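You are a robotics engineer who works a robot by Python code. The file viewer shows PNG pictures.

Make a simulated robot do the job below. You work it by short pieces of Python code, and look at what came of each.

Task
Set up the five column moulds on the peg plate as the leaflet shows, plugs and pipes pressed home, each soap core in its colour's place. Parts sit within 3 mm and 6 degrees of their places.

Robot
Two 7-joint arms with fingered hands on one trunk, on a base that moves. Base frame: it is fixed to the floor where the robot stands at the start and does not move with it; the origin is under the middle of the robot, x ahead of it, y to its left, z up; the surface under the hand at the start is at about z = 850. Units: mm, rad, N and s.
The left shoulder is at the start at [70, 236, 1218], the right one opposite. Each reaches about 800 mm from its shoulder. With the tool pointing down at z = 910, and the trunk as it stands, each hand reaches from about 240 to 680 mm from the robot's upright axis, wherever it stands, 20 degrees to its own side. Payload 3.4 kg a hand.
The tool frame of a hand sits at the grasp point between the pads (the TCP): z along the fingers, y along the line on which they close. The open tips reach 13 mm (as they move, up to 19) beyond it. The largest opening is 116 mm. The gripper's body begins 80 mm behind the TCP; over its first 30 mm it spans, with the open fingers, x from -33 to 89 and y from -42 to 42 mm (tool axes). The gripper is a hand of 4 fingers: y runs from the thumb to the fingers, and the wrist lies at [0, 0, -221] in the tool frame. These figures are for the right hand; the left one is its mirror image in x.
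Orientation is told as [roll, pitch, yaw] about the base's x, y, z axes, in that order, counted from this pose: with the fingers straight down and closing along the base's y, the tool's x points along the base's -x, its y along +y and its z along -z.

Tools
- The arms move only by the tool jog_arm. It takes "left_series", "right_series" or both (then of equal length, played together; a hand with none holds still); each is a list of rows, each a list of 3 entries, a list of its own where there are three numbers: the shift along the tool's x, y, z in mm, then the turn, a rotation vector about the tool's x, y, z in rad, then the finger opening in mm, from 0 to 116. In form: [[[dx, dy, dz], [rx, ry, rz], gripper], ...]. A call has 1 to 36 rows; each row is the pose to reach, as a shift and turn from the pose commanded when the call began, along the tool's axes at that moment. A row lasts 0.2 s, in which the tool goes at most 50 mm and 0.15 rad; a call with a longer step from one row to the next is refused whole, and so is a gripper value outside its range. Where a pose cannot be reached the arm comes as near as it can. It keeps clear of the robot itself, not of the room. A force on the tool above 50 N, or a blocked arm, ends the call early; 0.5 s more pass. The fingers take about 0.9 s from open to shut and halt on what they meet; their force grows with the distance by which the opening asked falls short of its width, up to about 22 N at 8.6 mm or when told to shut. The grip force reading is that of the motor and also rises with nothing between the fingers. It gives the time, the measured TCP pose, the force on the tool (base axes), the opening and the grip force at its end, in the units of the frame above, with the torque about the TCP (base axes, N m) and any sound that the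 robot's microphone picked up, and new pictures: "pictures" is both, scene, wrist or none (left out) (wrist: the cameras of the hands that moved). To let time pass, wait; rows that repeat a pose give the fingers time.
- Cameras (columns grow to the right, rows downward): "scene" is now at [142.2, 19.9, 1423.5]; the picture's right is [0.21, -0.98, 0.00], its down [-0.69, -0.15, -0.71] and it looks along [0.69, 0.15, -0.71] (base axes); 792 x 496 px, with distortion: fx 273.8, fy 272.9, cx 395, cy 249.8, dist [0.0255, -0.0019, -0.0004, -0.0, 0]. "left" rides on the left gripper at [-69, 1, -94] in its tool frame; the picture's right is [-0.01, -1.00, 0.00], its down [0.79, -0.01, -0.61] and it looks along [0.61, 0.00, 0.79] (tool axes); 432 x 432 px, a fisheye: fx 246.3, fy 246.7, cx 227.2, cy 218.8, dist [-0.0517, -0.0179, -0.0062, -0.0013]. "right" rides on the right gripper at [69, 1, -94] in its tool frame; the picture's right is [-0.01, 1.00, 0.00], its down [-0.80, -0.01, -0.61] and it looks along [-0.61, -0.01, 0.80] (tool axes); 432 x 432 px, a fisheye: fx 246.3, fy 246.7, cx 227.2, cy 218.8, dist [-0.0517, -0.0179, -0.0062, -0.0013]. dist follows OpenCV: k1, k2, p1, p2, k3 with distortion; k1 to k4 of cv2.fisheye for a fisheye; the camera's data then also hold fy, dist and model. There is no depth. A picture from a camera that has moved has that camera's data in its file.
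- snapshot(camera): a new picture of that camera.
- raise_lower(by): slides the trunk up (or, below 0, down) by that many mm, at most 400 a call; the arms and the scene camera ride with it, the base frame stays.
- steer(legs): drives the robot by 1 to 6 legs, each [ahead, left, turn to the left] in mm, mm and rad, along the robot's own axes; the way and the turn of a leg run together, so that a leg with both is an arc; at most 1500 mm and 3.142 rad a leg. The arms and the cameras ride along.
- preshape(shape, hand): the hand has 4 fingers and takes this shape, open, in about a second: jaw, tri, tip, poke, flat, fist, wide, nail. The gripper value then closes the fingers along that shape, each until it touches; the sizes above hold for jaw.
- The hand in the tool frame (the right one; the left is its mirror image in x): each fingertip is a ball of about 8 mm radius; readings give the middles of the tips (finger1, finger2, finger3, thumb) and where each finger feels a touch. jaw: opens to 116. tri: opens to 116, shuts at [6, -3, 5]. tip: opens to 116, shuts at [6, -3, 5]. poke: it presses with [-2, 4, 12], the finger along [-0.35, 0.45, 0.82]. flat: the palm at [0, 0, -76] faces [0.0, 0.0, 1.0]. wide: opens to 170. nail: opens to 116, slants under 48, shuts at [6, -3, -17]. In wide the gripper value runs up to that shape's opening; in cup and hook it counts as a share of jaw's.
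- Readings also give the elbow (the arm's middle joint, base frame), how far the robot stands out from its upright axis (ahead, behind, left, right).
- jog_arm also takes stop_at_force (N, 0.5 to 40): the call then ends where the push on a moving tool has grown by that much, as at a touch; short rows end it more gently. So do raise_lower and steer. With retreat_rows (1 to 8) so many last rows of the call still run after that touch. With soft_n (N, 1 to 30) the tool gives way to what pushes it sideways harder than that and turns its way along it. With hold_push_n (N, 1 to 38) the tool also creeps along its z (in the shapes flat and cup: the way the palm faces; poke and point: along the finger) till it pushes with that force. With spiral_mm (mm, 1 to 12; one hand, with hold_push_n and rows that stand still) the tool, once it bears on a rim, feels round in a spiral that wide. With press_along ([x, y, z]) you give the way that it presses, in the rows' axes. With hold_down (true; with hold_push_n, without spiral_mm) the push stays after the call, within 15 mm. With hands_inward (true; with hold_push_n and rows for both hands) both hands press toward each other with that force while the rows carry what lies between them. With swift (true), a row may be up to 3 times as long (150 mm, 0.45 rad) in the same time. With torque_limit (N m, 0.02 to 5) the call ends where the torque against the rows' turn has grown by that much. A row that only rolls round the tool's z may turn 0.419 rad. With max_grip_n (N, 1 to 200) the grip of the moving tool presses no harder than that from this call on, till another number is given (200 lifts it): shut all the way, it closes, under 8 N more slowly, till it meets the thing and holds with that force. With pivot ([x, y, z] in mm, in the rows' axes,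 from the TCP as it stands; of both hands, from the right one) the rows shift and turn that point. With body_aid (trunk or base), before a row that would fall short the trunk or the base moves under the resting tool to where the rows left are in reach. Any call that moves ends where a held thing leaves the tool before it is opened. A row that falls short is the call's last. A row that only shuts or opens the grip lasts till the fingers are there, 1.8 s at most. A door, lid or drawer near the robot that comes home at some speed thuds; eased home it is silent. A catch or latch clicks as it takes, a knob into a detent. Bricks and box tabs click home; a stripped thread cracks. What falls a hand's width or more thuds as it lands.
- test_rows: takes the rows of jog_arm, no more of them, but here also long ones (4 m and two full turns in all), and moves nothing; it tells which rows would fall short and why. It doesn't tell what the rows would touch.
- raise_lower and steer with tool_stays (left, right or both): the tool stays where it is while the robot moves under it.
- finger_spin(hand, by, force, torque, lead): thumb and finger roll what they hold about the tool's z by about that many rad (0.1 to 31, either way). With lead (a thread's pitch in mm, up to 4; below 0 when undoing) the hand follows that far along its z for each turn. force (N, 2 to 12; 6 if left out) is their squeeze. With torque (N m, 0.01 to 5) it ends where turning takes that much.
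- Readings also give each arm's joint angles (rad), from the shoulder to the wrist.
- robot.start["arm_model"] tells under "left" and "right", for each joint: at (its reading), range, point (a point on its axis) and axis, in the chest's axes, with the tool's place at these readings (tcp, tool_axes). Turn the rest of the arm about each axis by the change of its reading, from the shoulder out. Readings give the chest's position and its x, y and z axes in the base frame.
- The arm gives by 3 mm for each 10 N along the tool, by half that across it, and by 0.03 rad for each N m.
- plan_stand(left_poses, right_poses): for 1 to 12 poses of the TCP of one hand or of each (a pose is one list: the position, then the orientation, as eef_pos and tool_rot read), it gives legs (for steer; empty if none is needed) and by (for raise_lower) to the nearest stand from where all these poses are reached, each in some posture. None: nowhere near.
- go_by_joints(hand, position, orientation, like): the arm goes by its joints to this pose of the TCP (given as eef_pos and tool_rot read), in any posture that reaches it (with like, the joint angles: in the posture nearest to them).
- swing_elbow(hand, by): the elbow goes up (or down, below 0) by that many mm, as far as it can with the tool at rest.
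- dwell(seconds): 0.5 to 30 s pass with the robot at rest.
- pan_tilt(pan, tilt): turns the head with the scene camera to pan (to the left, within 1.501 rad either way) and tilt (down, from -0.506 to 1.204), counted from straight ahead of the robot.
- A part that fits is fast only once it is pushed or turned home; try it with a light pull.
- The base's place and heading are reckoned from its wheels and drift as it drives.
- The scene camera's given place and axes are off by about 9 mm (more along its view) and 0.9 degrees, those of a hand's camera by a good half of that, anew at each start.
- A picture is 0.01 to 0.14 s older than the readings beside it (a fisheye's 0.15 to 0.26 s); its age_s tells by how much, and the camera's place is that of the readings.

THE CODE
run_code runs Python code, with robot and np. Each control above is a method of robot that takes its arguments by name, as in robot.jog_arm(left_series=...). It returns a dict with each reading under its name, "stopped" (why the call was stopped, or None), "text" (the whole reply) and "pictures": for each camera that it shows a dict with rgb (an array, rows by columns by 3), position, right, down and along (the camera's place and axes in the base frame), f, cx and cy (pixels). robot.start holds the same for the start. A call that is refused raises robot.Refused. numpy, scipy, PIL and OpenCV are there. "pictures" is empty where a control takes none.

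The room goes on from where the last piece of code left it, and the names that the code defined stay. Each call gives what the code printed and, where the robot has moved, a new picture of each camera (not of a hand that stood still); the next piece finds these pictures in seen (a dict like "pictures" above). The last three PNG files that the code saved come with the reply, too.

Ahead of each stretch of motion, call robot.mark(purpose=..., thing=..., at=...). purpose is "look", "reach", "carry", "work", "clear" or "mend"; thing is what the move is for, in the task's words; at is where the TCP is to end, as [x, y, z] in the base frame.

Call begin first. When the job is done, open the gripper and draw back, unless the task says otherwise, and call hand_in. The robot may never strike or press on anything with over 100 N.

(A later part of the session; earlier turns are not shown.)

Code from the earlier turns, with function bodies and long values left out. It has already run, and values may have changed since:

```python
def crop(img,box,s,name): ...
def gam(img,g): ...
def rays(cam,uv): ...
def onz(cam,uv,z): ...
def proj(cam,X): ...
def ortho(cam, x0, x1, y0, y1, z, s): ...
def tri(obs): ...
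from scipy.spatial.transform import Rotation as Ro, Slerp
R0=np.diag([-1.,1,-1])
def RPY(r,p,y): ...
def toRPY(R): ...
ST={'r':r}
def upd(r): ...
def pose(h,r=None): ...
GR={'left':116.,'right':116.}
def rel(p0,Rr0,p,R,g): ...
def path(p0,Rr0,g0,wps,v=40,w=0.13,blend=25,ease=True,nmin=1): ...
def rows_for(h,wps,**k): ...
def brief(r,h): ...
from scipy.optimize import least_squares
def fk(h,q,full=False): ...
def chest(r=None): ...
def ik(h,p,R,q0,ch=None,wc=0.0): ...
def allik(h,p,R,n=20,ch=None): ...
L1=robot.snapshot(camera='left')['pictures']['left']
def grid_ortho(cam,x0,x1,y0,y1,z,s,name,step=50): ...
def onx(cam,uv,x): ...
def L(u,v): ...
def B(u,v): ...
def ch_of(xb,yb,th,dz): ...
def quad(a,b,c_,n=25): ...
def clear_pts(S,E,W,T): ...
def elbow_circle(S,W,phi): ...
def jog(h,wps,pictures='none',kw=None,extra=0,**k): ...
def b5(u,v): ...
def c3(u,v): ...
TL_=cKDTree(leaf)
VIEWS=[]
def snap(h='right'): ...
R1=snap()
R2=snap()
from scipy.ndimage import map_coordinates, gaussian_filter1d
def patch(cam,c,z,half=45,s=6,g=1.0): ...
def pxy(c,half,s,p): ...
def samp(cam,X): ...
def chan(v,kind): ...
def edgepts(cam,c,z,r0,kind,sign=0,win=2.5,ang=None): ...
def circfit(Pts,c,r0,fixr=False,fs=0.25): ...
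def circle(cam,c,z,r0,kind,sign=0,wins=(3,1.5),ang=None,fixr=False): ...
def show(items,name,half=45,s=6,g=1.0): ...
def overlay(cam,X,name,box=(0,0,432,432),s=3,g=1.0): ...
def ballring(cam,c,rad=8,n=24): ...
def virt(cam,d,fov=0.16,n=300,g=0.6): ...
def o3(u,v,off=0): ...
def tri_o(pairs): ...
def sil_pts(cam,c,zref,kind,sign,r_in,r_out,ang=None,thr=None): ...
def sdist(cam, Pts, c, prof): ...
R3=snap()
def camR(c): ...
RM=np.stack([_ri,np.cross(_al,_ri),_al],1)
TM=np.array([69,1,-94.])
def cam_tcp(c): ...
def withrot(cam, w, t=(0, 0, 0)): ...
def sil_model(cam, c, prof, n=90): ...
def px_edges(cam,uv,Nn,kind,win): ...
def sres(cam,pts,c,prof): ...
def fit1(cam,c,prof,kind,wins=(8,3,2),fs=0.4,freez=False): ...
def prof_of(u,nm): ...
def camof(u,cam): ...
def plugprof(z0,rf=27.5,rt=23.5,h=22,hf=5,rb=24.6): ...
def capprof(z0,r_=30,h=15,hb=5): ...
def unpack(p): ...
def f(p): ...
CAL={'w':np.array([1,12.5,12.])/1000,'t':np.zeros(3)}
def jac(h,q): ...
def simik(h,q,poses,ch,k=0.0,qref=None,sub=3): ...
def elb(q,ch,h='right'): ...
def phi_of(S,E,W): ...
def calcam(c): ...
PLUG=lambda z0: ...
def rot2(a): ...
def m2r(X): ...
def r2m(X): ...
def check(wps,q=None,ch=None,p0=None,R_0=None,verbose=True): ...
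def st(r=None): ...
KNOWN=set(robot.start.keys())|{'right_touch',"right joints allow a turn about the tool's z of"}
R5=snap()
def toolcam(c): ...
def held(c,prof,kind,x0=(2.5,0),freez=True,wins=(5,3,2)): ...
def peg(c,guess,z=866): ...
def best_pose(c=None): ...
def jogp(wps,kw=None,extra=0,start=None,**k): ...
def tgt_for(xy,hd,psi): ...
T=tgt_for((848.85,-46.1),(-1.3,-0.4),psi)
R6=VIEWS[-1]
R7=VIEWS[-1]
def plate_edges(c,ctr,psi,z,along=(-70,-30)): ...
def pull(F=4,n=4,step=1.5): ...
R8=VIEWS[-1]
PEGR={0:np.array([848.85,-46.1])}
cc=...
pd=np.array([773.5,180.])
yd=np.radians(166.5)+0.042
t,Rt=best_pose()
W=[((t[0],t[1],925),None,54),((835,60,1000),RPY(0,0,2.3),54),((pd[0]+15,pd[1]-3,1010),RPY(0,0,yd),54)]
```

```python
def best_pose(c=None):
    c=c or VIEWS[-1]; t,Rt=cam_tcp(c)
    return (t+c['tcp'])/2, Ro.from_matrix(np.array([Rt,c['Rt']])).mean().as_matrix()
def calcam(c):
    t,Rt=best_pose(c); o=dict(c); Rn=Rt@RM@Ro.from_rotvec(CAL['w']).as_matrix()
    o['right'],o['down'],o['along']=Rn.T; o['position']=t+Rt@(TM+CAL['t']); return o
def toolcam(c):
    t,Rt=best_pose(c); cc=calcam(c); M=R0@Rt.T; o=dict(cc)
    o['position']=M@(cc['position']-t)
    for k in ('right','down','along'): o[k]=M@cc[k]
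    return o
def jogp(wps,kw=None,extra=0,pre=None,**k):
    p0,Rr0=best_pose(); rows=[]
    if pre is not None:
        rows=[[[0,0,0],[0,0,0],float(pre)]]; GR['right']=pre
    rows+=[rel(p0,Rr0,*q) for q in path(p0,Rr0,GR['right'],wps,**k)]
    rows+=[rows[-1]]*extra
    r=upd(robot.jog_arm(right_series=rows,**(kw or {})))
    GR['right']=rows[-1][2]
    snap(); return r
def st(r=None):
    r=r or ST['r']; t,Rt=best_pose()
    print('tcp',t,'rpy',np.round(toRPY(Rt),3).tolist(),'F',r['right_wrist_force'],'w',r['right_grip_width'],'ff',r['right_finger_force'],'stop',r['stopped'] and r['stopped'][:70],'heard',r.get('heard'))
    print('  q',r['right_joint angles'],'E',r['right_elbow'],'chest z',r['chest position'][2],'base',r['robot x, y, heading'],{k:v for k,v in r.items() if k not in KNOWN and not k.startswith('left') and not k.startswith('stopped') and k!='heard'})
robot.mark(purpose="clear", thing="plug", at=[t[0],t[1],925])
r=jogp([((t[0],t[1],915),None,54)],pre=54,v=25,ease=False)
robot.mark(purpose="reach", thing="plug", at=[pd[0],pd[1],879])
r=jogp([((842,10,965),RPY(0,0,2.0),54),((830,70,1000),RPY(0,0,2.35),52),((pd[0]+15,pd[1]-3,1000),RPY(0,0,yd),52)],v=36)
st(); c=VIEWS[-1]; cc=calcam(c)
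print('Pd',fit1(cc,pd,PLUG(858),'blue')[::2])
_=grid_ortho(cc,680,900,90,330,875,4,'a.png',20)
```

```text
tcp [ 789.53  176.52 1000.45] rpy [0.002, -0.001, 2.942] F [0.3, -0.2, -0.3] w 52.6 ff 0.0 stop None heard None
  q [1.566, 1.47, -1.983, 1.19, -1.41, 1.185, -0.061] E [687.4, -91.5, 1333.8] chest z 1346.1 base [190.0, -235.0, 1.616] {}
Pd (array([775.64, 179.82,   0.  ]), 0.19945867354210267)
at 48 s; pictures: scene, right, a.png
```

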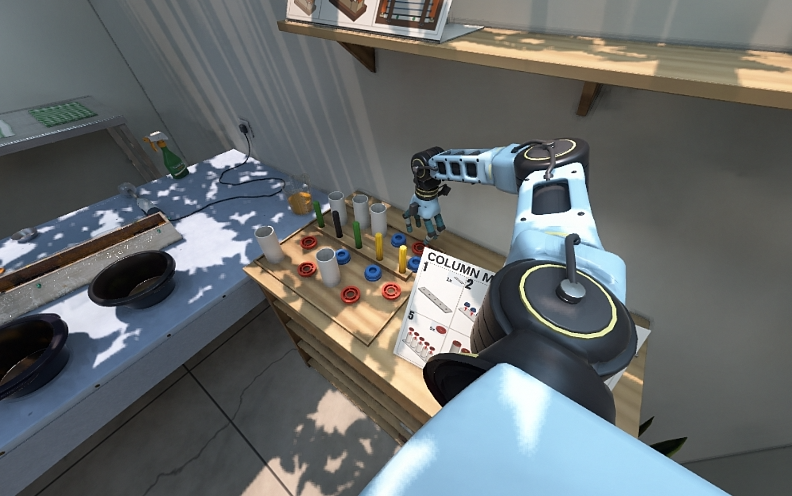

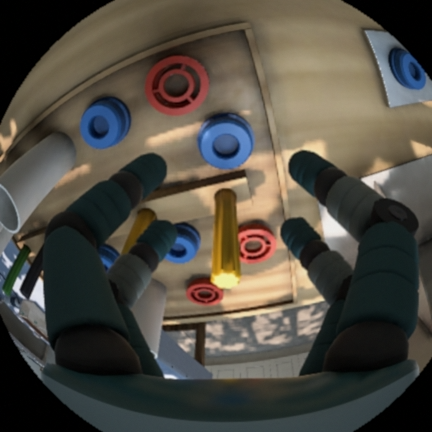

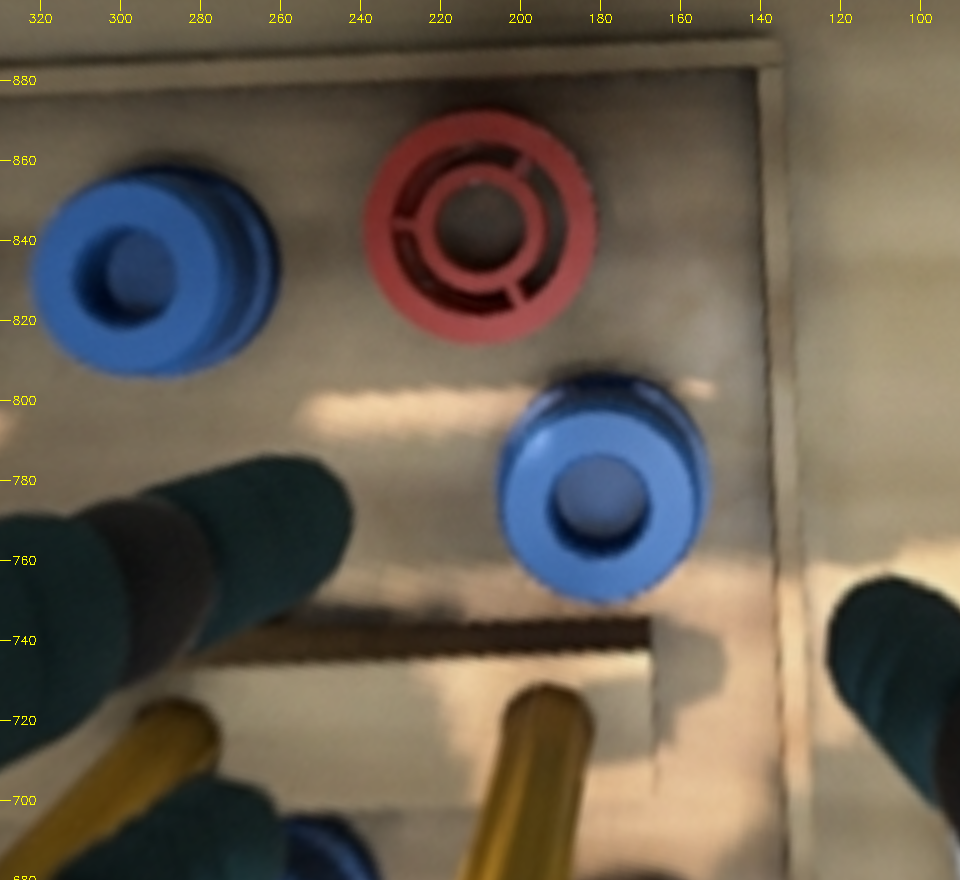

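```python
R9=VIEWS[-1]
for z in (975,980,985,990): print(onz(cc,[(227.5,281)],z))
pd=np.array([775.6,179.8])
robot.mark(purpose="reach", thing="plug", at=[pd[0],pd[1],879])
r=jogp([((pd[0]+2,pd[1]-0.4,945),RPY(0,0,yd),52),((pd[0],pd[1],900),None,52)],v=25,blend=10); st()
t,Rt=best_pose(); x=fit1(calcam(VIEWS[-1]),pd,PLUG(858),'blue'); print(x[::2],x[0][:2]-t[:2])
```

```text
[[704.75 194.98 975.  ]]
[[710.99 193.74 980.  ]]
[[717.23 192.49 985.  ]]
[[723.47 191.24 990.  ]]
tcp [772.87 180.39 900.17] rpy [0.003, 0.0, 2.95] F [-0.3, 0.4, -1.1] w 52.6 ff 0.0 stop None heard None
  q [1.337, 1.253, -2.124, 1.0, -1.152, 0.892, -0.14] E [667.1, -43.6, 1306.1] chest z 1343.6 base [190.0, -235.0, 1.616] {}
(array([774.17, 181.56,   0.  ]), 0.5445977970810624) [1.31 1.17]
at 50 s; pictures: scene, right
```

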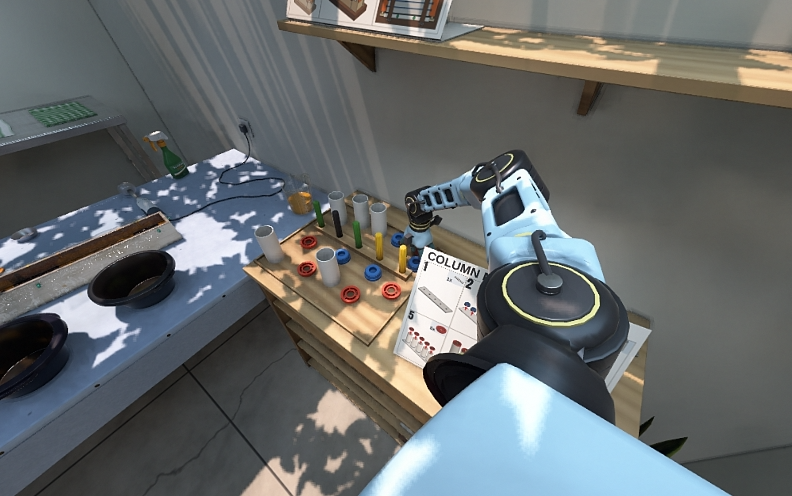

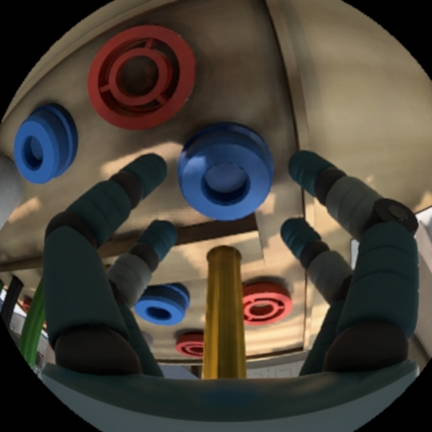

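```python
def jogp(wps,kw=None,extra=0,pre=None,post=None,**k):
    p0,Rr0=best_pose(); rows=[]
    if pre is not None:
        rows=[[[0,0,0],[0,0,0],float(pre)]]; GR['right']=pre
    rows+=[rel(p0,Rr0,*q) for q in path(p0,Rr0,GR['right'],wps,**k)]
    rows+=[rows[-1]]*extra
    if post is not None: rows+=[[rows[-1][0],rows[-1][1],float(post)]]*2
    r=upd(robot.jog_arm(right_series=rows,**(kw or {})))
    if not r['stopped']: GR['right']=rows[-1][2]
    snap(); return r
def tipc(r=None):
    T_=np.array((r or ST['r'])['right_fingertips']); s=least_squares(lambda p:np.hypot(T_[:,0]-p[0],T_[:,1]-p[1])-p[2],[0,0,30]); return s.x,round(T_[:,2].mean(),1)
print(fit1(calcam(VIEWS[-1]),pd,PLUG(858),'blue',freez=True)[::2])
r=jogp([((774.2,181.3,879),RPY(0,0,yd),52)],v=9,ease=False,extra=1,post=0); st(); print(tipc(),r.get('right_touch'))
print(held(VIEWS[-1],PLUG(-20),'blue',x0=(0,0)))
```

```text
(array([775.84, 181.32,   2.22]), 0.3450371762400029)
tcp [775.95 180.49 879.94] rpy [0.003, 0.001, 2.95] F [-0.4, 0.6, 0.5] w 29.2 ff 21.8 stop None heard None
  q [1.243, 1.189, -2.105, 0.904, -1.07, 0.855, -0.199] E [661.4, -30.7, 1290.3] chest z 1343.6 base [190.0, -235.0, 1.616] {'right_mean force': [-0.18, 0.15, 0.16]}
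(array([-0.61,  0.07, 28.94]), np.float64(4.0)) [[16.1, 17.7, 4.4], [-15.3, 19.2, 4.1], [-16.0, -17.8, 4.0], [17.0, -15.9, 3.5]]
(array([ 1.71,  0.01, 17.06]), 53, 0.15)
at 52 s; pictures: scene, right
```

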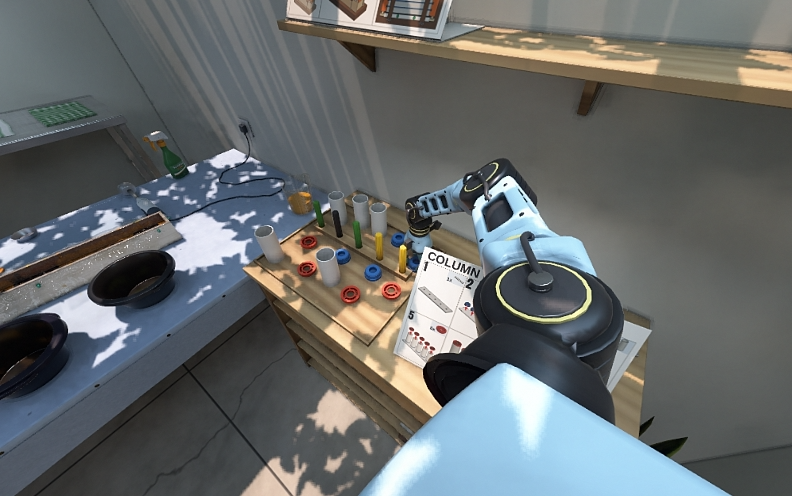

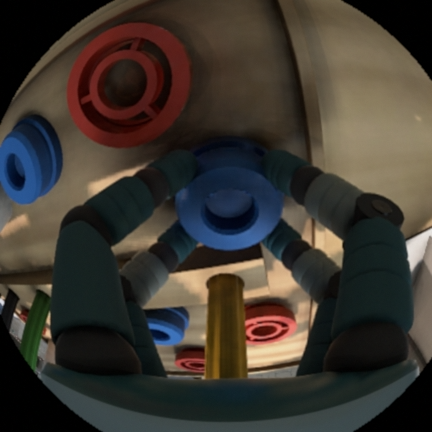

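```python
CAL['t']=np.array([-5.5,-2.5,0.])
def dirv(a): return np.array([np.cos(a),np.sin(a)])
psi=1.777; pg=np.array([866.0,-128.5]); hv=pg+66*dirv(psi)
t,Rt=best_pose()
W=[((t[0]+1,t[1],915),None,0),((808,135,950),RPY(0,0,yd-0.1),0),((842,10,955),RPY(0,0,2.1),0),((hv[0],hv[1],935),RPY(0,0,psi),0)]
_=check(W+[((pg[0],pg[1],905),None,0),((pg[0],pg[1],880),None,0)],verbose=False)
robot.mark(purpose="carry", thing="plug", at=[pg[0],pg[1],881])
r=jogp(W,v=34,blend=20); st()
c=VIEWS[-1]; o=peg(c,pg,872); hd=held(c,PLUG(-18),'blue',x0=(0,0)); print(o,hd,tipc())
```

```text
worst leaflet/shelf/limit/reach/hand [ 75.    49.     0.08 541.63 180.69] end E [ 681. -249. 1312.] phi 49 [ 1.65  2.03 -2.49  1.22 -1.25  0.78  0.49]
tcp [853.38 -66.18 936.15] rpy [0.001, -0.011, 1.778] F [-0.5, 0.0, -0.6] w 29.0 ff 22.1 stop None heard None
  q [1.435, 2.025, -2.143, 1.412, -1.356, 0.89, 0.705] E [686.4, -244.6, 1341.2] chest z 1344.4 base [190.0, -235.0, 1.616] {}
(array([ 865.5, -129.5]), np.float32(0.8503296), (array([ 865.16, -129.63,    3.45]), 0.006707941688910424, 1.0), (array([ 865.36, -129.57,    5.65]), 0.00679854323454121, 1.0)) (array([-0.31, -0.25, 18.52]), 62, 0.16) (array([-0.61,  0.07, 28.94]), np.float64(4.0))
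at 56 s; pictures: scene, right
```

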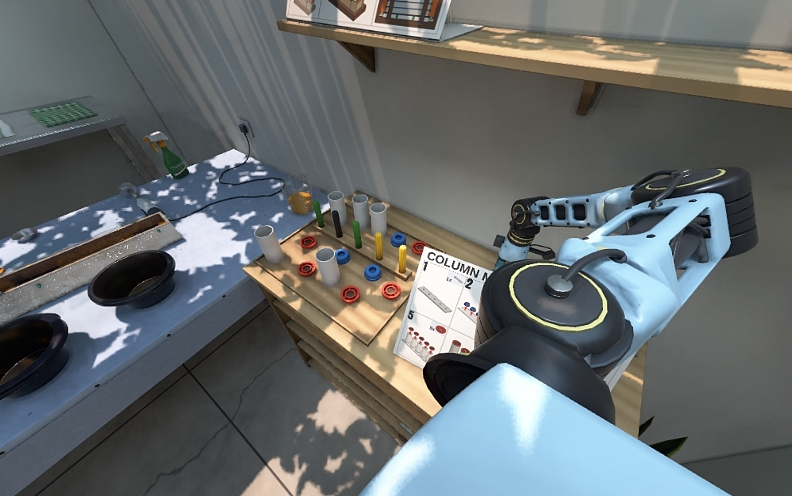

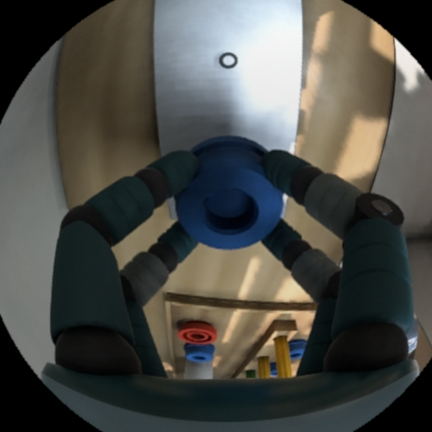

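```python
def plate_dir(c,ctr,psi0,z=864,along=(-110,-45)):
    cc=calcam(c); u_=dirv(psi0); n_=np.array([np.sin(psi0),-np.cos(psi0)]); sl=[]
    for sg in (1,-1):
        a=np.linspace(*along,25); b=sg*np.arange(43,55,0.1)
        X=np.array(ctr)[None,None,:2]+a[:,None,None]*u_+b[None,:,None]*n_; X=np.concatenate([X,np.full(X.shape[:2]+(1,),z)],-1)
        v=samp(cc,X); g=-gaussian_filter1d(chan(v,'blue'),6,axis=1,order=1); e=b[g.argmax(1)]
        s=least_squares(lambda p:p[0]+p[1]*a-e,[sg*49,0],loss='cauchy',f_scale=0.3); sl.append(s.x)
    sl=np.array(sl); return psi0-sl[:,1].mean(),sl[:,0].mean(),sl[0,0]-sl[1,0]
pk=(o[2][0][:2]+o[3][0][:2])/2; print(plate_dir(c,pk,psi,along=(-40,20)))
T=tgt_for(pk,(-0.4,-0.2),psi)
robot.mark(purpose="carry", thing="plug", at=[T[0],T[1],881])
r=jogp([((T[0],T[1],918),RPY(0,0,psi),0),((T[0],T[1],898),None,0)],v=22,blend=10); st()
c=VIEWS[-1]; o3=peg(c,pk-85*dirv(psi),872); pdv=plate_dir(c,pk,psi); print(o3[1],o3[2][0],pdv)
est=o3[2][0][:2]+85*dirv(pdv[0]); t,Rt=best_pose(); now=t[:2]+(Rt@np.array([-0.4,-0.2,18]))[:2]; print('peg est',est,'plug',now,'err',est-now)
```

```text
(np.float64(1.780911095203168), np.float64(-0.8427867062296954), np.float64(101.10532779494173))
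tcp [ 863.39 -127.26  897.55] rpy [-0.005, 0.002, 1.776] F [0.1, -0.7, -1.2] w 29.2 ff 22.2 stop None heard None
  q [1.534, 2.059, -2.365, 1.306, -1.281, 0.784, 0.538] E [681.7, -254.7, 1325.0] chest z 1344.2 base [190.0, -235.0, 1.616] {}
0.86579865 [ 881.96 -211.37    3.47] (np.float64(1.7721366480241956), np.float64(-0.038700804631140784), np.float64(100.25426247307566))
peg est [ 864.96 -128.09] plug [ 863.59 -126.85] err [ 1.37 -1.23]
at 57 s; pictures: scene, right
```

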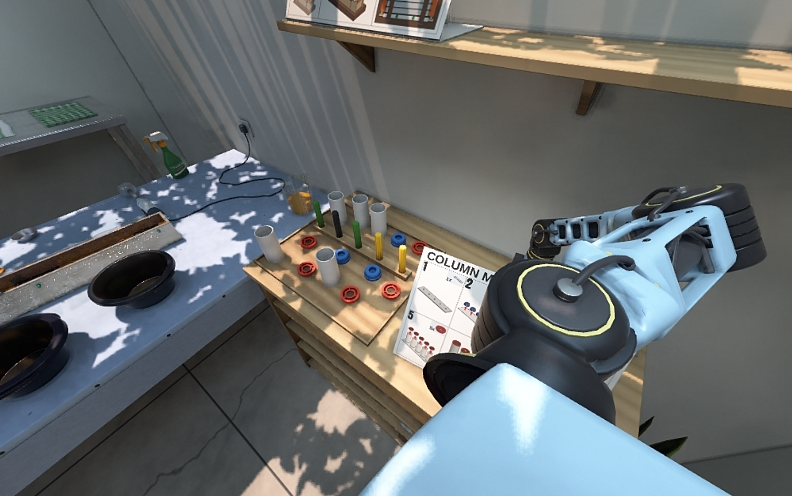

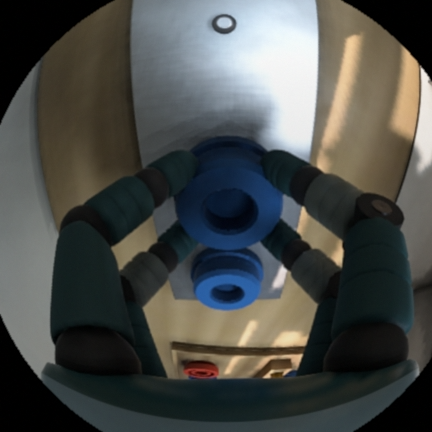

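```python
def press(dxy,z1,zend,F=16,v=3,R=None):
    t,Rt=best_pose(); q=t[:2]+np.array(dxy); R=RPY(0,0,toRPY(Rt)[2]) if R is None else R
    r=jogp([((q[0],q[1],z1),R,GR['right']),((q[0],q[1],zend),None,GR['right'])],v=v,blend=0.01,ease=False,kw=dict(stop_at_force=F)); st(); return r
robot.mark(purpose="work", thing="plug", at=[865,-128.5,882])
r=press((1.5,-1.4),894.5,868,R=Rt)
print(held(VIEWS[-1],PLUG(-18),'blue',x0=(0,0)))
if r.get('heard')=='snap': r=pull(F=6)
```

```text
tcp [ 865.14 -129.08  881.7 ] rpy [-0.004, 0.002, 1.775] F [-1.8, -0.1, 4.6] w 29.9 ff 21.7 stop stopped in row 10 (right hand): the force on the tool changed by as mu heard snap
  q [1.656, 2.033, -2.492, 1.229, -1.264, 0.768, 0.499] E [678.0, -252.0, 1314.8] chest z 1347.7 base [190.0, -235.1, 1.616] {}
(array([-0.22, -0.6 , 17.57]), 60, 0.15)
pull: [-1.9, 2.9, -2.1] [ 865.28 -128.56  881.86] stopped in row 4 (right hand): the force on the tool changed None
at 61 s; pictures: scene, right
```

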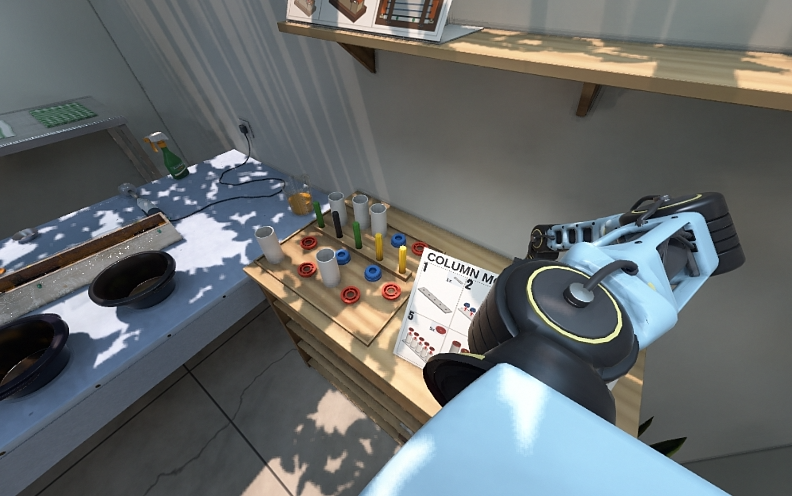

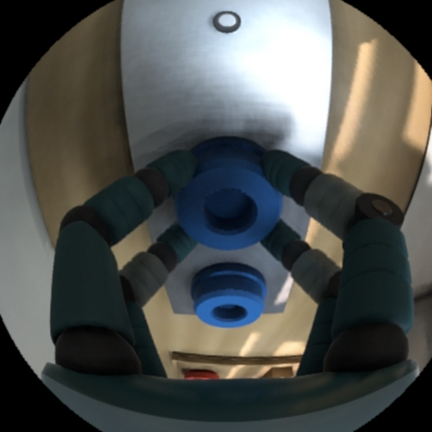

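```python
PEGR[1]=np.array([865.3,-128.8])
cc=calcam(R9); print(fit1(calcam(R1),(658,265),PLUG(859),'blue')[::2])
pb=np.array([660,268.]); yb=0.22
t,Rt=best_pose()
W=[((t[0],t[1],915),None,54),((845,-20,990),RPY(0,0,1.5),54),((780,140,1030),RPY(0,0,0.9),52),((690,255,1030),RPY(0,0,0.3),52),((pb[0]-8,pb[1]-2,1000),RPY(0,0,yb),52)]
q=check(W+[((pb[0],pb[1],880),None,52)])
```

```text
(array([660.25, 268.12,   0.  ]), 0.13742767880074228)
[860. -98. 936.] E [ 680. -259. 1345.] phi 55 [108, 53] 183 [ 1.44  2.07 -2.17  1.4  -1.35  0.88  0.72]
[848. -35. 980.] E [ 686. -242. 1355.] phi 63 [133, 41] 163 [ 1.37  2.02 -1.95  1.48 -1.41  1.02  1.05]
[ 823.   34. 1004.] E [ 694. -210. 1353.] phi 68 [135, 35] 128 [ 1.35  1.91 -1.82  1.51 -1.47  1.12  1.46]
[ 794.  105. 1021.] E [ 699. -166. 1346.] phi 74 [120, 36] 94 [ 1.38  1.74 -1.74  1.47 -1.5   1.22  1.87]
[ 759.  167. 1030.] E [ 696. -119. 1338.] phi 77 [107, 42] 56 [ 1.4   1.57 -1.7   1.41 -1.52  1.28  2.26]
[ 718.  219. 1030.] E [ 685.  -73. 1332.] phi 79 [113, 53] 75 [ 1.41  1.4  -1.69  1.34 -1.53  1.3   2.64]
[ 671.  261. 1015.] E [ 666.  -32. 1323.] phi 79 [115, 71] 137 [ 1.4   1.23 -1.7   1.26 -1.54  1.28  2.96]
[656. 267. 946.] E [ 649.   -9. 1298.] phi 73 [72, 100] 150 [ 1.27  1.11 -1.73  1.14 -1.51  1.12  3.  ]
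[660. 268. 880.] E [ 622.   12. 1263.] phi 69 [31, 144] 156 [ 1.12  0.95 -1.73  0.88 -1.43  1.    2.88]
worst leaflet/shelf/limit/reach/hand [ 31.    35.    -0.03 546.59  51.05] end E [ 622.   12. 1263.] phi 69 [ 1.12  0.95 -1.73  0.88 -1.43  1.    2.88]
at 61 s; pictures: none, as the robot has not moved
```

```python
def test(wps,**k):
    p0,Rr0=best_pose(); rows=[rel(p0,Rr0,*q) for q in path(p0,Rr0,GR['right'],wps,**k)]
    print(len(rows),robot.test_rows(right_series=rows[:36])['text'].split('\nright fingertips')[0])
W=[((t[0],t[1],915),None,54),((845,-20,990),RPY(0,0,1.5),54),((780,140,1030),RPY(0,0,0.9),52),((690,255,1030),RPY(0,0,0.4),52),((pb[0]-8,pb[1]-2,995),RPY(0,0,0.34),52)]
test(W+[((pb[0],pb[1],900),RPY(0,0,0.2),50),((pb[0],pb[1],880),None,50)],v=36)
robot.mark(purpose="clear", thing="plug", at=[t[0],t[1],915])
r=jogp(W[:1],pre=54,v=25,ease=False)
robot.mark(purpose="reach", thing="plug", at=[pb[0],pb[1],880])
r=jogp(W[1:],v=36); st(); cc=calcam(VIEWS[-1])
print('Pb',fit1(cc,pb,PLUG(860),'blue')[::2])
_=grid_ortho(cc,600,780,170,400,874,4,'a.png',20)
```

```text
20 every row is in reach
tcp [648.97 266.89 995.84] rpy [0.003, 0.003, 0.342] F [-0.2, 0.0, -0.8] w 52.2 ff 0.0 stop None heard None
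  q [1.382, 1.204, -1.724, 1.292, -1.541, 1.232, 2.936] E [661.7, -25.0, 1316.3] chest z 1345.6 base [190.0, -235.0, 1.616] {}
Pb (array([658.68, 269.16,   0.  ]), 0.0995923616081836)
at 68 s; pictures: scene, right, a.png
```

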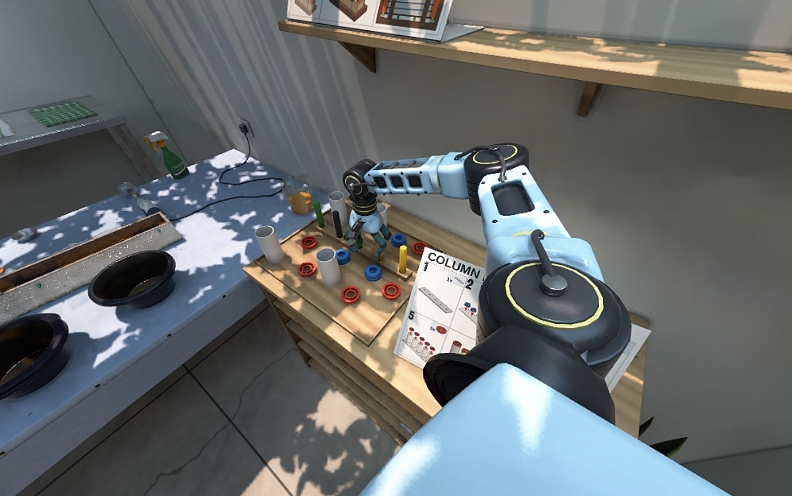

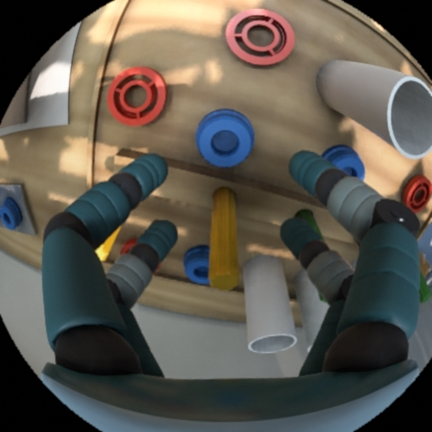

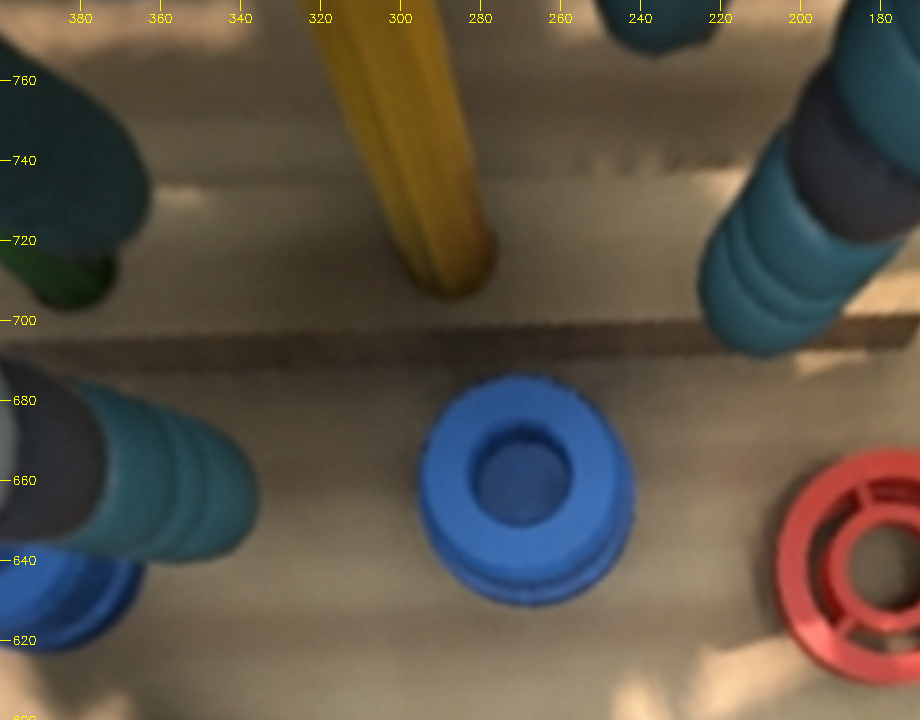

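```python
R10=VIEWS[-1]
pb=np.array([658.7,269.2])
def grab_plug(p_,yaw,ymid=None,z=880,g=50):
    r=jogp([((p_[0],p_[1],945),RPY(0,0,ymid or yaw),g),((p_[0],p_[1],902),RPY(0,0,yaw),g)],v=25,blend=10); st()
    t,Rt=best_pose(); x=fit1(calcam(VIEWS[-1]),p_,PLUG(860),'blue',freez=True); e=x[0][:2]-t[:2]; print('fit',x[0],round(x[2],2),len(x[1]),'err',e)
    assert np.linalg.norm(e)<5 and abs(x[0][2])<4 and not r['stopped']
    r=jogp([((x[0][0],x[0][1],z),RPY(0,0,yaw),g)],v=9,ease=False,extra=1,post=0); st(); print(tipc())
    print(held(VIEWS[-1],PLUG(-19),'blue',x0=(0,0))); return r
robot.mark(purpose="reach", thing="plug", at=[pb[0],pb[1],880])
r=grab_plug(pb,0.23,0.31)
```

```text
tcp [658.17 269.75 902.53] rpy [-0.001, -0.003, 0.227] F [-0.6, -0.4, -0.2] w 50.2 ff 0.0 stop None heard None
  q [1.176, 1.026, -1.737, 1.007, -1.473, 1.037, 2.936] E [632.6, 4.4, 1278.4] chest z 1345.6 base [190.0, -235.0, 1.616] {}
fit [659.43 268.9   -1.18] 0.13 90 err [ 1.25 -0.85]
tcp [660.54 268.51 879.69] rpy [-0.001, -0.003, 0.227] F [0.5, 0.0, 0.0] w 29.6 ff 22.3 stop None heard None
  q [1.121, 0.972, -1.73, 0.916, -1.445, 0.995, 2.892] E [626.8, 8.1, 1266.7] chest z 1345.5 base [190.0, -235.0, 1.616] {'right_mean force': [0.05, 0.22, -0.09]}
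(array([-1.18,  0.81, 28.7 ]), np.float64(4.2))
(array([ 0.75,  0.43, 18.7 ]), 70, 0.18)
at 72 s; pictures: scene, right
```

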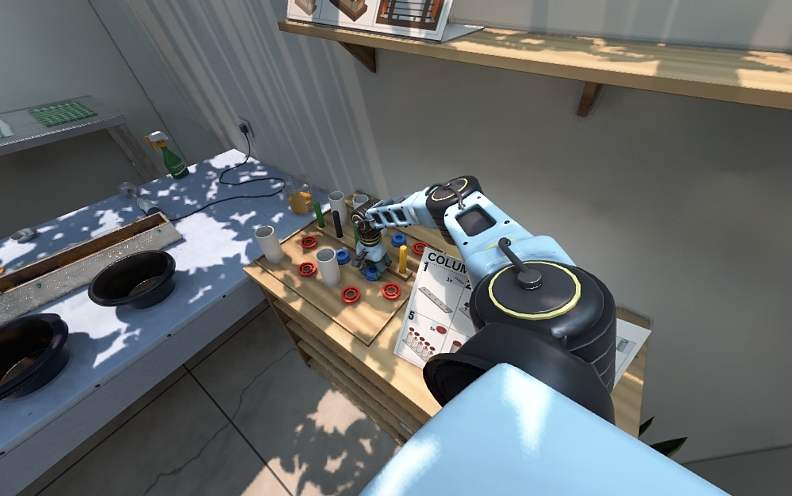

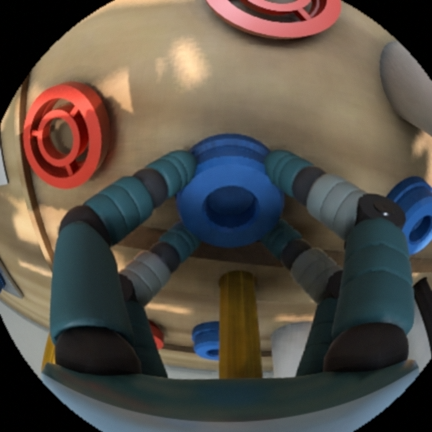

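```python
pg=np.array([882,-212.]); hv=pg+66*dirv(psi); t,Rt=best_pose()
W=[((t[0]-3,t[1],950),RPY(0,0,0.33),0),((t[0]-3,t[1]-5,1030),RPY(0,0,0.42),0),((770,170,1035),RPY(0,0,0.9),0),((850,-20,980),RPY(0,0,1.55),0),((hv[0],hv[1],935),RPY(0,0,psi),0)]
_=check(W+[((pg[0],pg[1],905),None,0),((pg[0],pg[1],880),None,0)],verbose=False)
test(W+[((pg[0],pg[1],905),None,0),((pg[0],pg[1],875),None,0)],v=36)
robot.mark(purpose="carry", thing="plug", at=[pg[0],pg[1],882])
r=jogp(W,v=36,blend=20); st()
def over_peg(pg,last=False):
    c=VIEWS[-1]; o=peg(c,pg,872); hd=held(c,PLUG(-18),'blue',x0=(0,0)); print('peg',o[1],o[2][0],o[3][0],'held',hd,tipc())
    assert o[1]>0.7 and np.linalg.norm(o[2][0][:2]-o[3][0][:2])<0.8 and hd[2]<0.3
    pk=(o[2][0][:2]+o[3][0][:2])/2; h=hd[0]; T=tgt_for(pk,h,psi)
    r=jogp([((T[0],T[1],918),RPY(0,0,psi),0),((T[0],T[1],898),None,0)],v=22,blend=10); st()
    c=VIEWS[-1]; t,Rt=best_pose(); now=t[:2]+(Rt@h)[:2]; print('by pose',pk-now)
    if not last:
        o3=peg(c,pk-85*dirv(psi),872); pdv=plate_dir(c,pk,psi); est=o3[2][0][:2]+85*dirv(pdv[0]); print(o3[1],o3[2][0],np.array(pdv),'by next peg',est-now)
        return pk-now,est-now
    return pk-now,None
e1,e2=over_peg(pg)
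```

```text
worst leaflet/shelf/limit/reach/hand [ 38.    36.     0.06 539.73  53.78] end E [ 664. -284. 1302.] phi 50 [ 1.71  2.18 -2.5   1.1  -1.21  0.82  0.23]
22 every row is in reach
tcp [ 869.77 -146.99  933.08] rpy [0.005, 0.0, 1.781] F [-0.7, 0.3, 0.2] w 29.8 ff 21.8 stop None heard None
  q [1.445, 2.152, -2.211, 1.353, -1.285, 0.871, 0.482] E [670.4, -275.7, 1346.9] chest z 1348.2 base [190.0, -235.0, 1.616] {}
peg 0.826305 [ 882.46 -212.13    3.42] [ 882.69 -212.01    5.58] held (array([ 0.66,  0.05, 18.65]), 50, 0.14) (array([-0.93,  0.6 , 28.53]), np.float64(4.0))
tcp [ 884.17 -210.98  899.79] rpy [-0.002, 0.0, 1.781] F [0.9, -0.3, 0.5] w 29.3 ff 22.2 stop None heard None
  q [1.613, 2.187, -2.426, 1.155, -1.192, 0.82, 0.241] E [664.9, -290.3, 1319.2] chest z 1348.2 base [190.0, -235.0, 1.616] {}
by pose [-1.73 -0.43]
0.8818614 [ 899.57 -294.72    3.49] [  1.77   0.09 101.03] by next peg [-1.76  0.2 ]
at 78 s; pictures: scene, right
```

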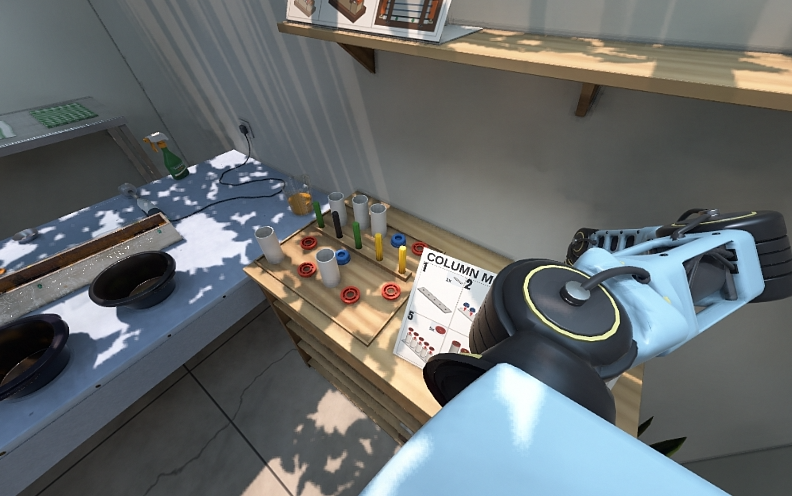

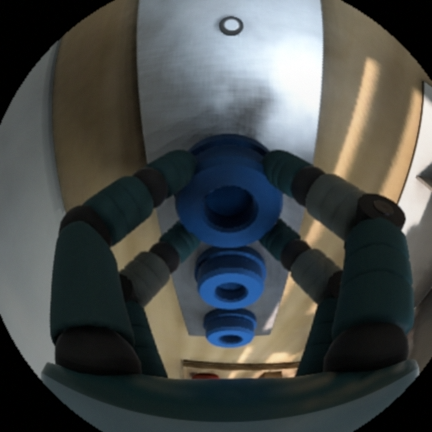

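```python
def seat_plug(e):
    t,Rt=best_pose()
    robot.mark(purpose="work", thing="plug", at=[t[0]+e[0],t[1]+e[1],882])
    r=press(e,t[2]-3.5,868,R=Rt)
    h=held(VIEWS[-1],PLUG(-18),'blue',x0=(0,0)); t,Rt=best_pose(); print(h,'foot',t+Rt@h[0])
    if r.get('heard')=='snap': r=pull(F=6)
    return r,t+Rt@h[0]
r,ft=seat_plug((e1+e2)/2); PEGR[2]=ft[:2]
```

```text
tcp [ 880.28 -211.74  882.93] rpy [-0.004, -0.0, 1.781] F [1.8, 0.1, 3.5] w 30.6 ff 22.1 stop stopped in row 10 (right hand): the force on the tool changed by as mu heard snap
  q [1.677, 2.173, -2.501, 1.117, -1.183, 0.794, 0.227] E [661.8, -285.9, 1307.9] chest z 1346.1 base [190.0, -235.0, 1.616] {}
(array([ 0.49, -0.64, 18.35]), 67, 0.21) foot [ 881.08 -212.06  864.58]
pull: [-0.8, 0.7, -2.0] [ 881.07 -211.4   882.9 ] stopped in row 4 (right hand): the force on the tool changed None
at 82 s; pictures: scene, right
```

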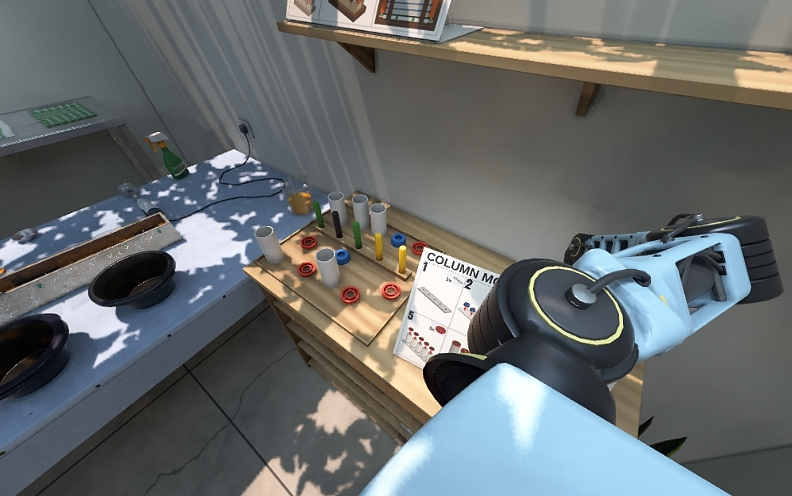

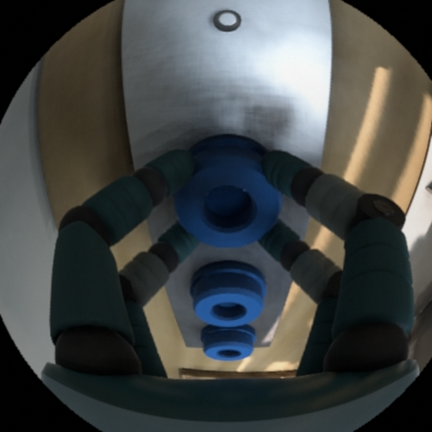

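```python
def drive(ahead,left=0,turn=0):
    r=upd(robot.steer(legs=[[float(ahead),float(left),float(turn)]])); snap(); st(); return r
def hdg(): return dirv(ST['r']['robot x, y, heading'][2])
pe=np.array([831,294.]); ye=1.70; D=220
t,Rt=best_pose(); a=pe-D*hdg()-10*dirv(ye)
W=[((t[0],t[1],915),None,54),((865,-120,965),None,52),((a[0],a[1],1000),RPY(0,0,ye),52)]
q=check(W,verbose=False)
c_,C_=chest(); _=check([((pe[0],pe[1],880),None,0)],q=q,ch=(c_+np.r_[D*hdg(),0],C_),p0=np.r_[a+D*hdg(),1000],R_0=RPY(0,0,ye),verbose=False)
robot.mark(purpose="clear", thing="plug", at=[t[0],t[1],915])
r=jogp(W[:1],pre=54,v=25,ease=False)
robot.mark(purpose="reach", thing="plug", at=[pe[0],pe[1],880])
r=jogp(W[1:],v=38); st()
r=drive(D)
cc=calcam(VIEWS[-1]); x=fit1(cc,pe,PLUG(860),'blue',wins=(12,5,3,2)); print('Pe',x[::2],len(x[1]))
```

```text
worst leaflet/shelf/limit/reach/hand [ 77.    31.     0.13 512.2  169.14] end E [ 700. -173. 1349.] phi 66 [ 1.27  1.77 -1.75  1.33 -1.39  1.12  1.  ]
worst leaflet/shelf/limit/reach/hand [117.    35.     0.55 535.75 229.75] end E [ 680.  124. 1304.] phi 42 [ 1.08  1.43 -2.01  0.98 -0.99  0.79  0.82]
tcp [ 841.39   64.7  1002.  ] rpy [0.001, 0.003, 1.694] F [0.5, 0.2, 0.1] w 52.4 ff 0.1 stop None heard None
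  q [1.218, 1.782, -1.712, 1.339, -1.374, 1.121, 1.004] E [697.6, -175.1, 1353.2] chest z 1346.2 base [190.0, -235.0, 1.616] {}
tcp [ 828.58  290.84 1001.85] rpy [-0.0, 0.002, 1.699] F [0.7, 0.3, 0.3] w 52.4 ff 0.0 stop None heard None
  q [1.218, 1.78, -1.712, 1.339, -1.375, 1.119, 1.005] E [683.7, 51.7, 1354.7] chest z 1345.5 base [177.2, -18.6, 1.62] {}
Pe (array([830.38, 295.65,  -0.  ]), 0.10245728411985636) 90
at 89 s; pictures: scene, right, left
```

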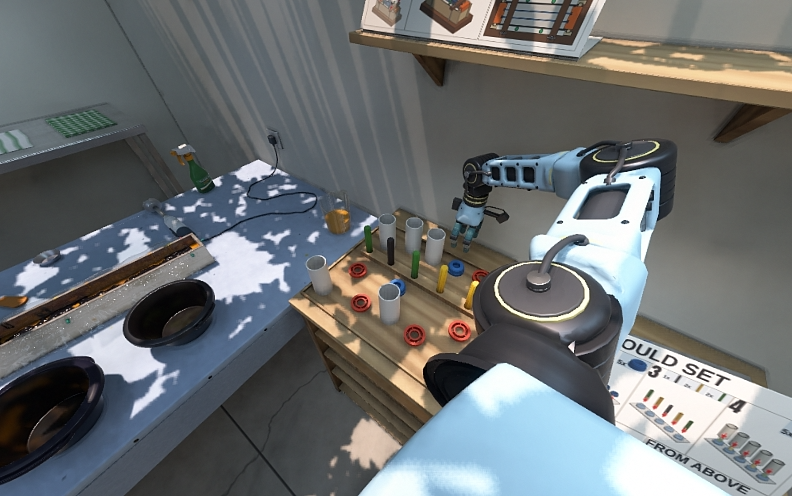

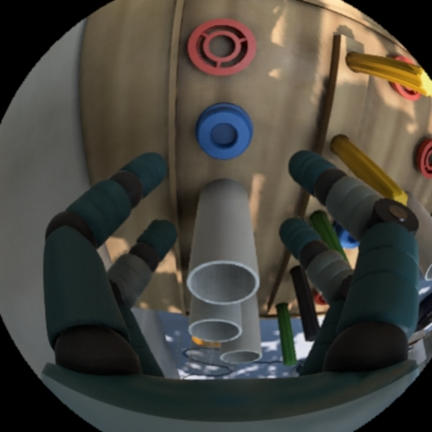

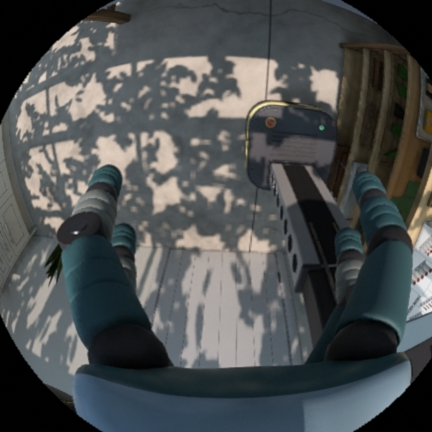

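```python
R11=VIEWS[-1]
pe=x[0][:2].copy()
robot.mark(purpose="reach", thing="plug", at=[pe[0],pe[1],880])
r=grab_plug(pe,ye)
```

```text
tcp [831.63 293.8  903.86] rpy [0.0, 0.002, 1.697] F [-0.5, 0.0, 0.0] w 50.4 ff 0.1 stop None heard None
  q [1.058, 1.525, -1.899, 1.07, -1.101, 0.843, 0.864] E [681.1, 113.0, 1317.1] chest z 1345.5 base [177.2, -18.5, 1.62] {}
fit [831.35 293.87  -1.71] 0.18 90 err [-0.28  0.07]
tcp [830.45 295.65 878.7 ] rpy [0.0, 0.002, 1.698] F [0.6, 0.8, 0.0] w 28.9 ff 15.5 stop None heard None
  q [0.99, 1.443, -1.922, 0.981, -1.0, 0.791, 0.81] E [675.6, 126.1, 1302.7] chest z 1345.5 base [177.2, -18.5, 1.62] {'right_mean force': [0.03, 0.04, 0.08]}
(array([-0.47,  0.74, 28.39]), np.float64(3.6))
(array([ 0.72,  0.16, 18.35]), 62, 0.19)
at 93 s; pictures: scene, right
```

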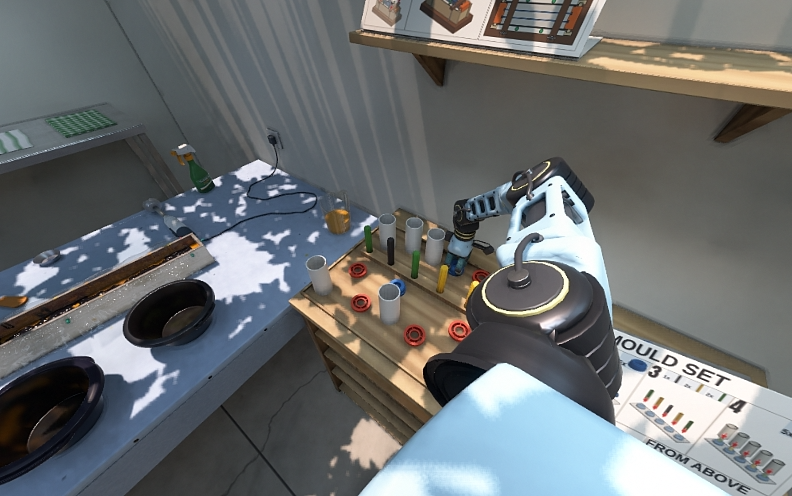

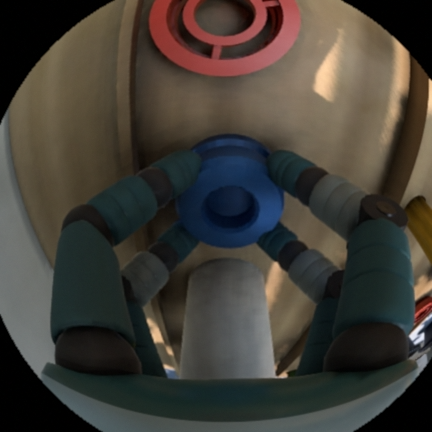

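```python
def plan_carry(pre,goal,Rg,D,tail=(),g=0):
    """pre: waypoints before the last; arm ends so that a drive of D brings the TCP to goal"""
    a=np.array(goal,float); a[:2]-=D*hdg()
    W=list(pre)+[(tuple(a),Rg,g)]
    q=check(W,verbose=False); c_,C_=chest()
    if D:
        wl=[999,999,999]
        for s in np.linspace(0,1,9):
            sh=np.r_[s*D*hdg(),0]; S,E,Wr,T_=elb(q,(c_+sh,C_)); cl=clear_pts(*[r2m(v) for v in (S,E,Wr,T_)])
            camp=r2m(np.array([a+sh+Rg@np.array(v) for v in ([85,0,-100],[0,60,0],[0,-60,0],[0,0,0])])); hc=TL_.query(camp)[0].min()-20
            wl=np.minimum(wl,cl+[hc])
        print('drive clearance',wl)
    if tail: check(list(tail),q=q,ch=(c_+np.r_[D*hdg(),0],C_),p0=np.array(goal,float),R_0=Rg,verbose=False)
    return W
pg=np.array([898.5,-295.]); hv=pg+66*dirv(psi); t,Rt=best_pose(); D=-260
W=plan_carry([((t[0],t[1]-2,925),None,0),((t[0]+12,t[1]-60,945),None,0)],(hv[0],hv[1],937),RPY(0,0,psi),D,[((pg[0],pg[1],905),None,0),((pg[0],pg[1],880),None,0)])
robot.mark(purpose="carry", thing="plug", at=[pg[0],pg[1],882])
r=jogp(W,v=36,blend=15); st()
r=drive(D)
```

```text
worst leaflet/shelf/limit/reach/hand [121.    29.     0.32 529.87 215.55] end E [ 664.  -47. 1368.] phi 38 [ 1.25  2.13 -2.25  1.29 -0.98  0.76  0.25]
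drive clearance [112.    44.   181.25]
worst leaflet/shelf/limit/reach/hand [ 66.    47.    -0.09 540.27 183.32] end E [ 672. -313. 1304.] phi 38 [ 1.68  2.13 -2.65  0.94 -0.9   0.78 -0.03]
tcp [874.18  25.72 935.31] rpy [0.001, -0.007, 1.784] F [0.7, -0.6, -0.4] w 28.7 ff 15.5 stop None heard None
  q [1.295, 2.138, -2.271, 1.253, -0.979, 0.778, 0.215] E [660.0, -50.4, 1362.0] chest z 1345.0 base [177.2, -18.5, 1.62] {}
tcp [ 887.65 -234.68  936.18] rpy [0.002, -0.009, 1.774] F [-0.8, 1.1, -0.1] w 28.1 ff 15.5 stop None heard None
  q [1.293, 2.136, -2.271, 1.251, -0.979, 0.78, 0.216] E [672.8, -306.2, 1363.7] chest z 1344.5 base [192.9, -270.1, 1.617] {}
at 98 s; pictures: scene, right, left
```

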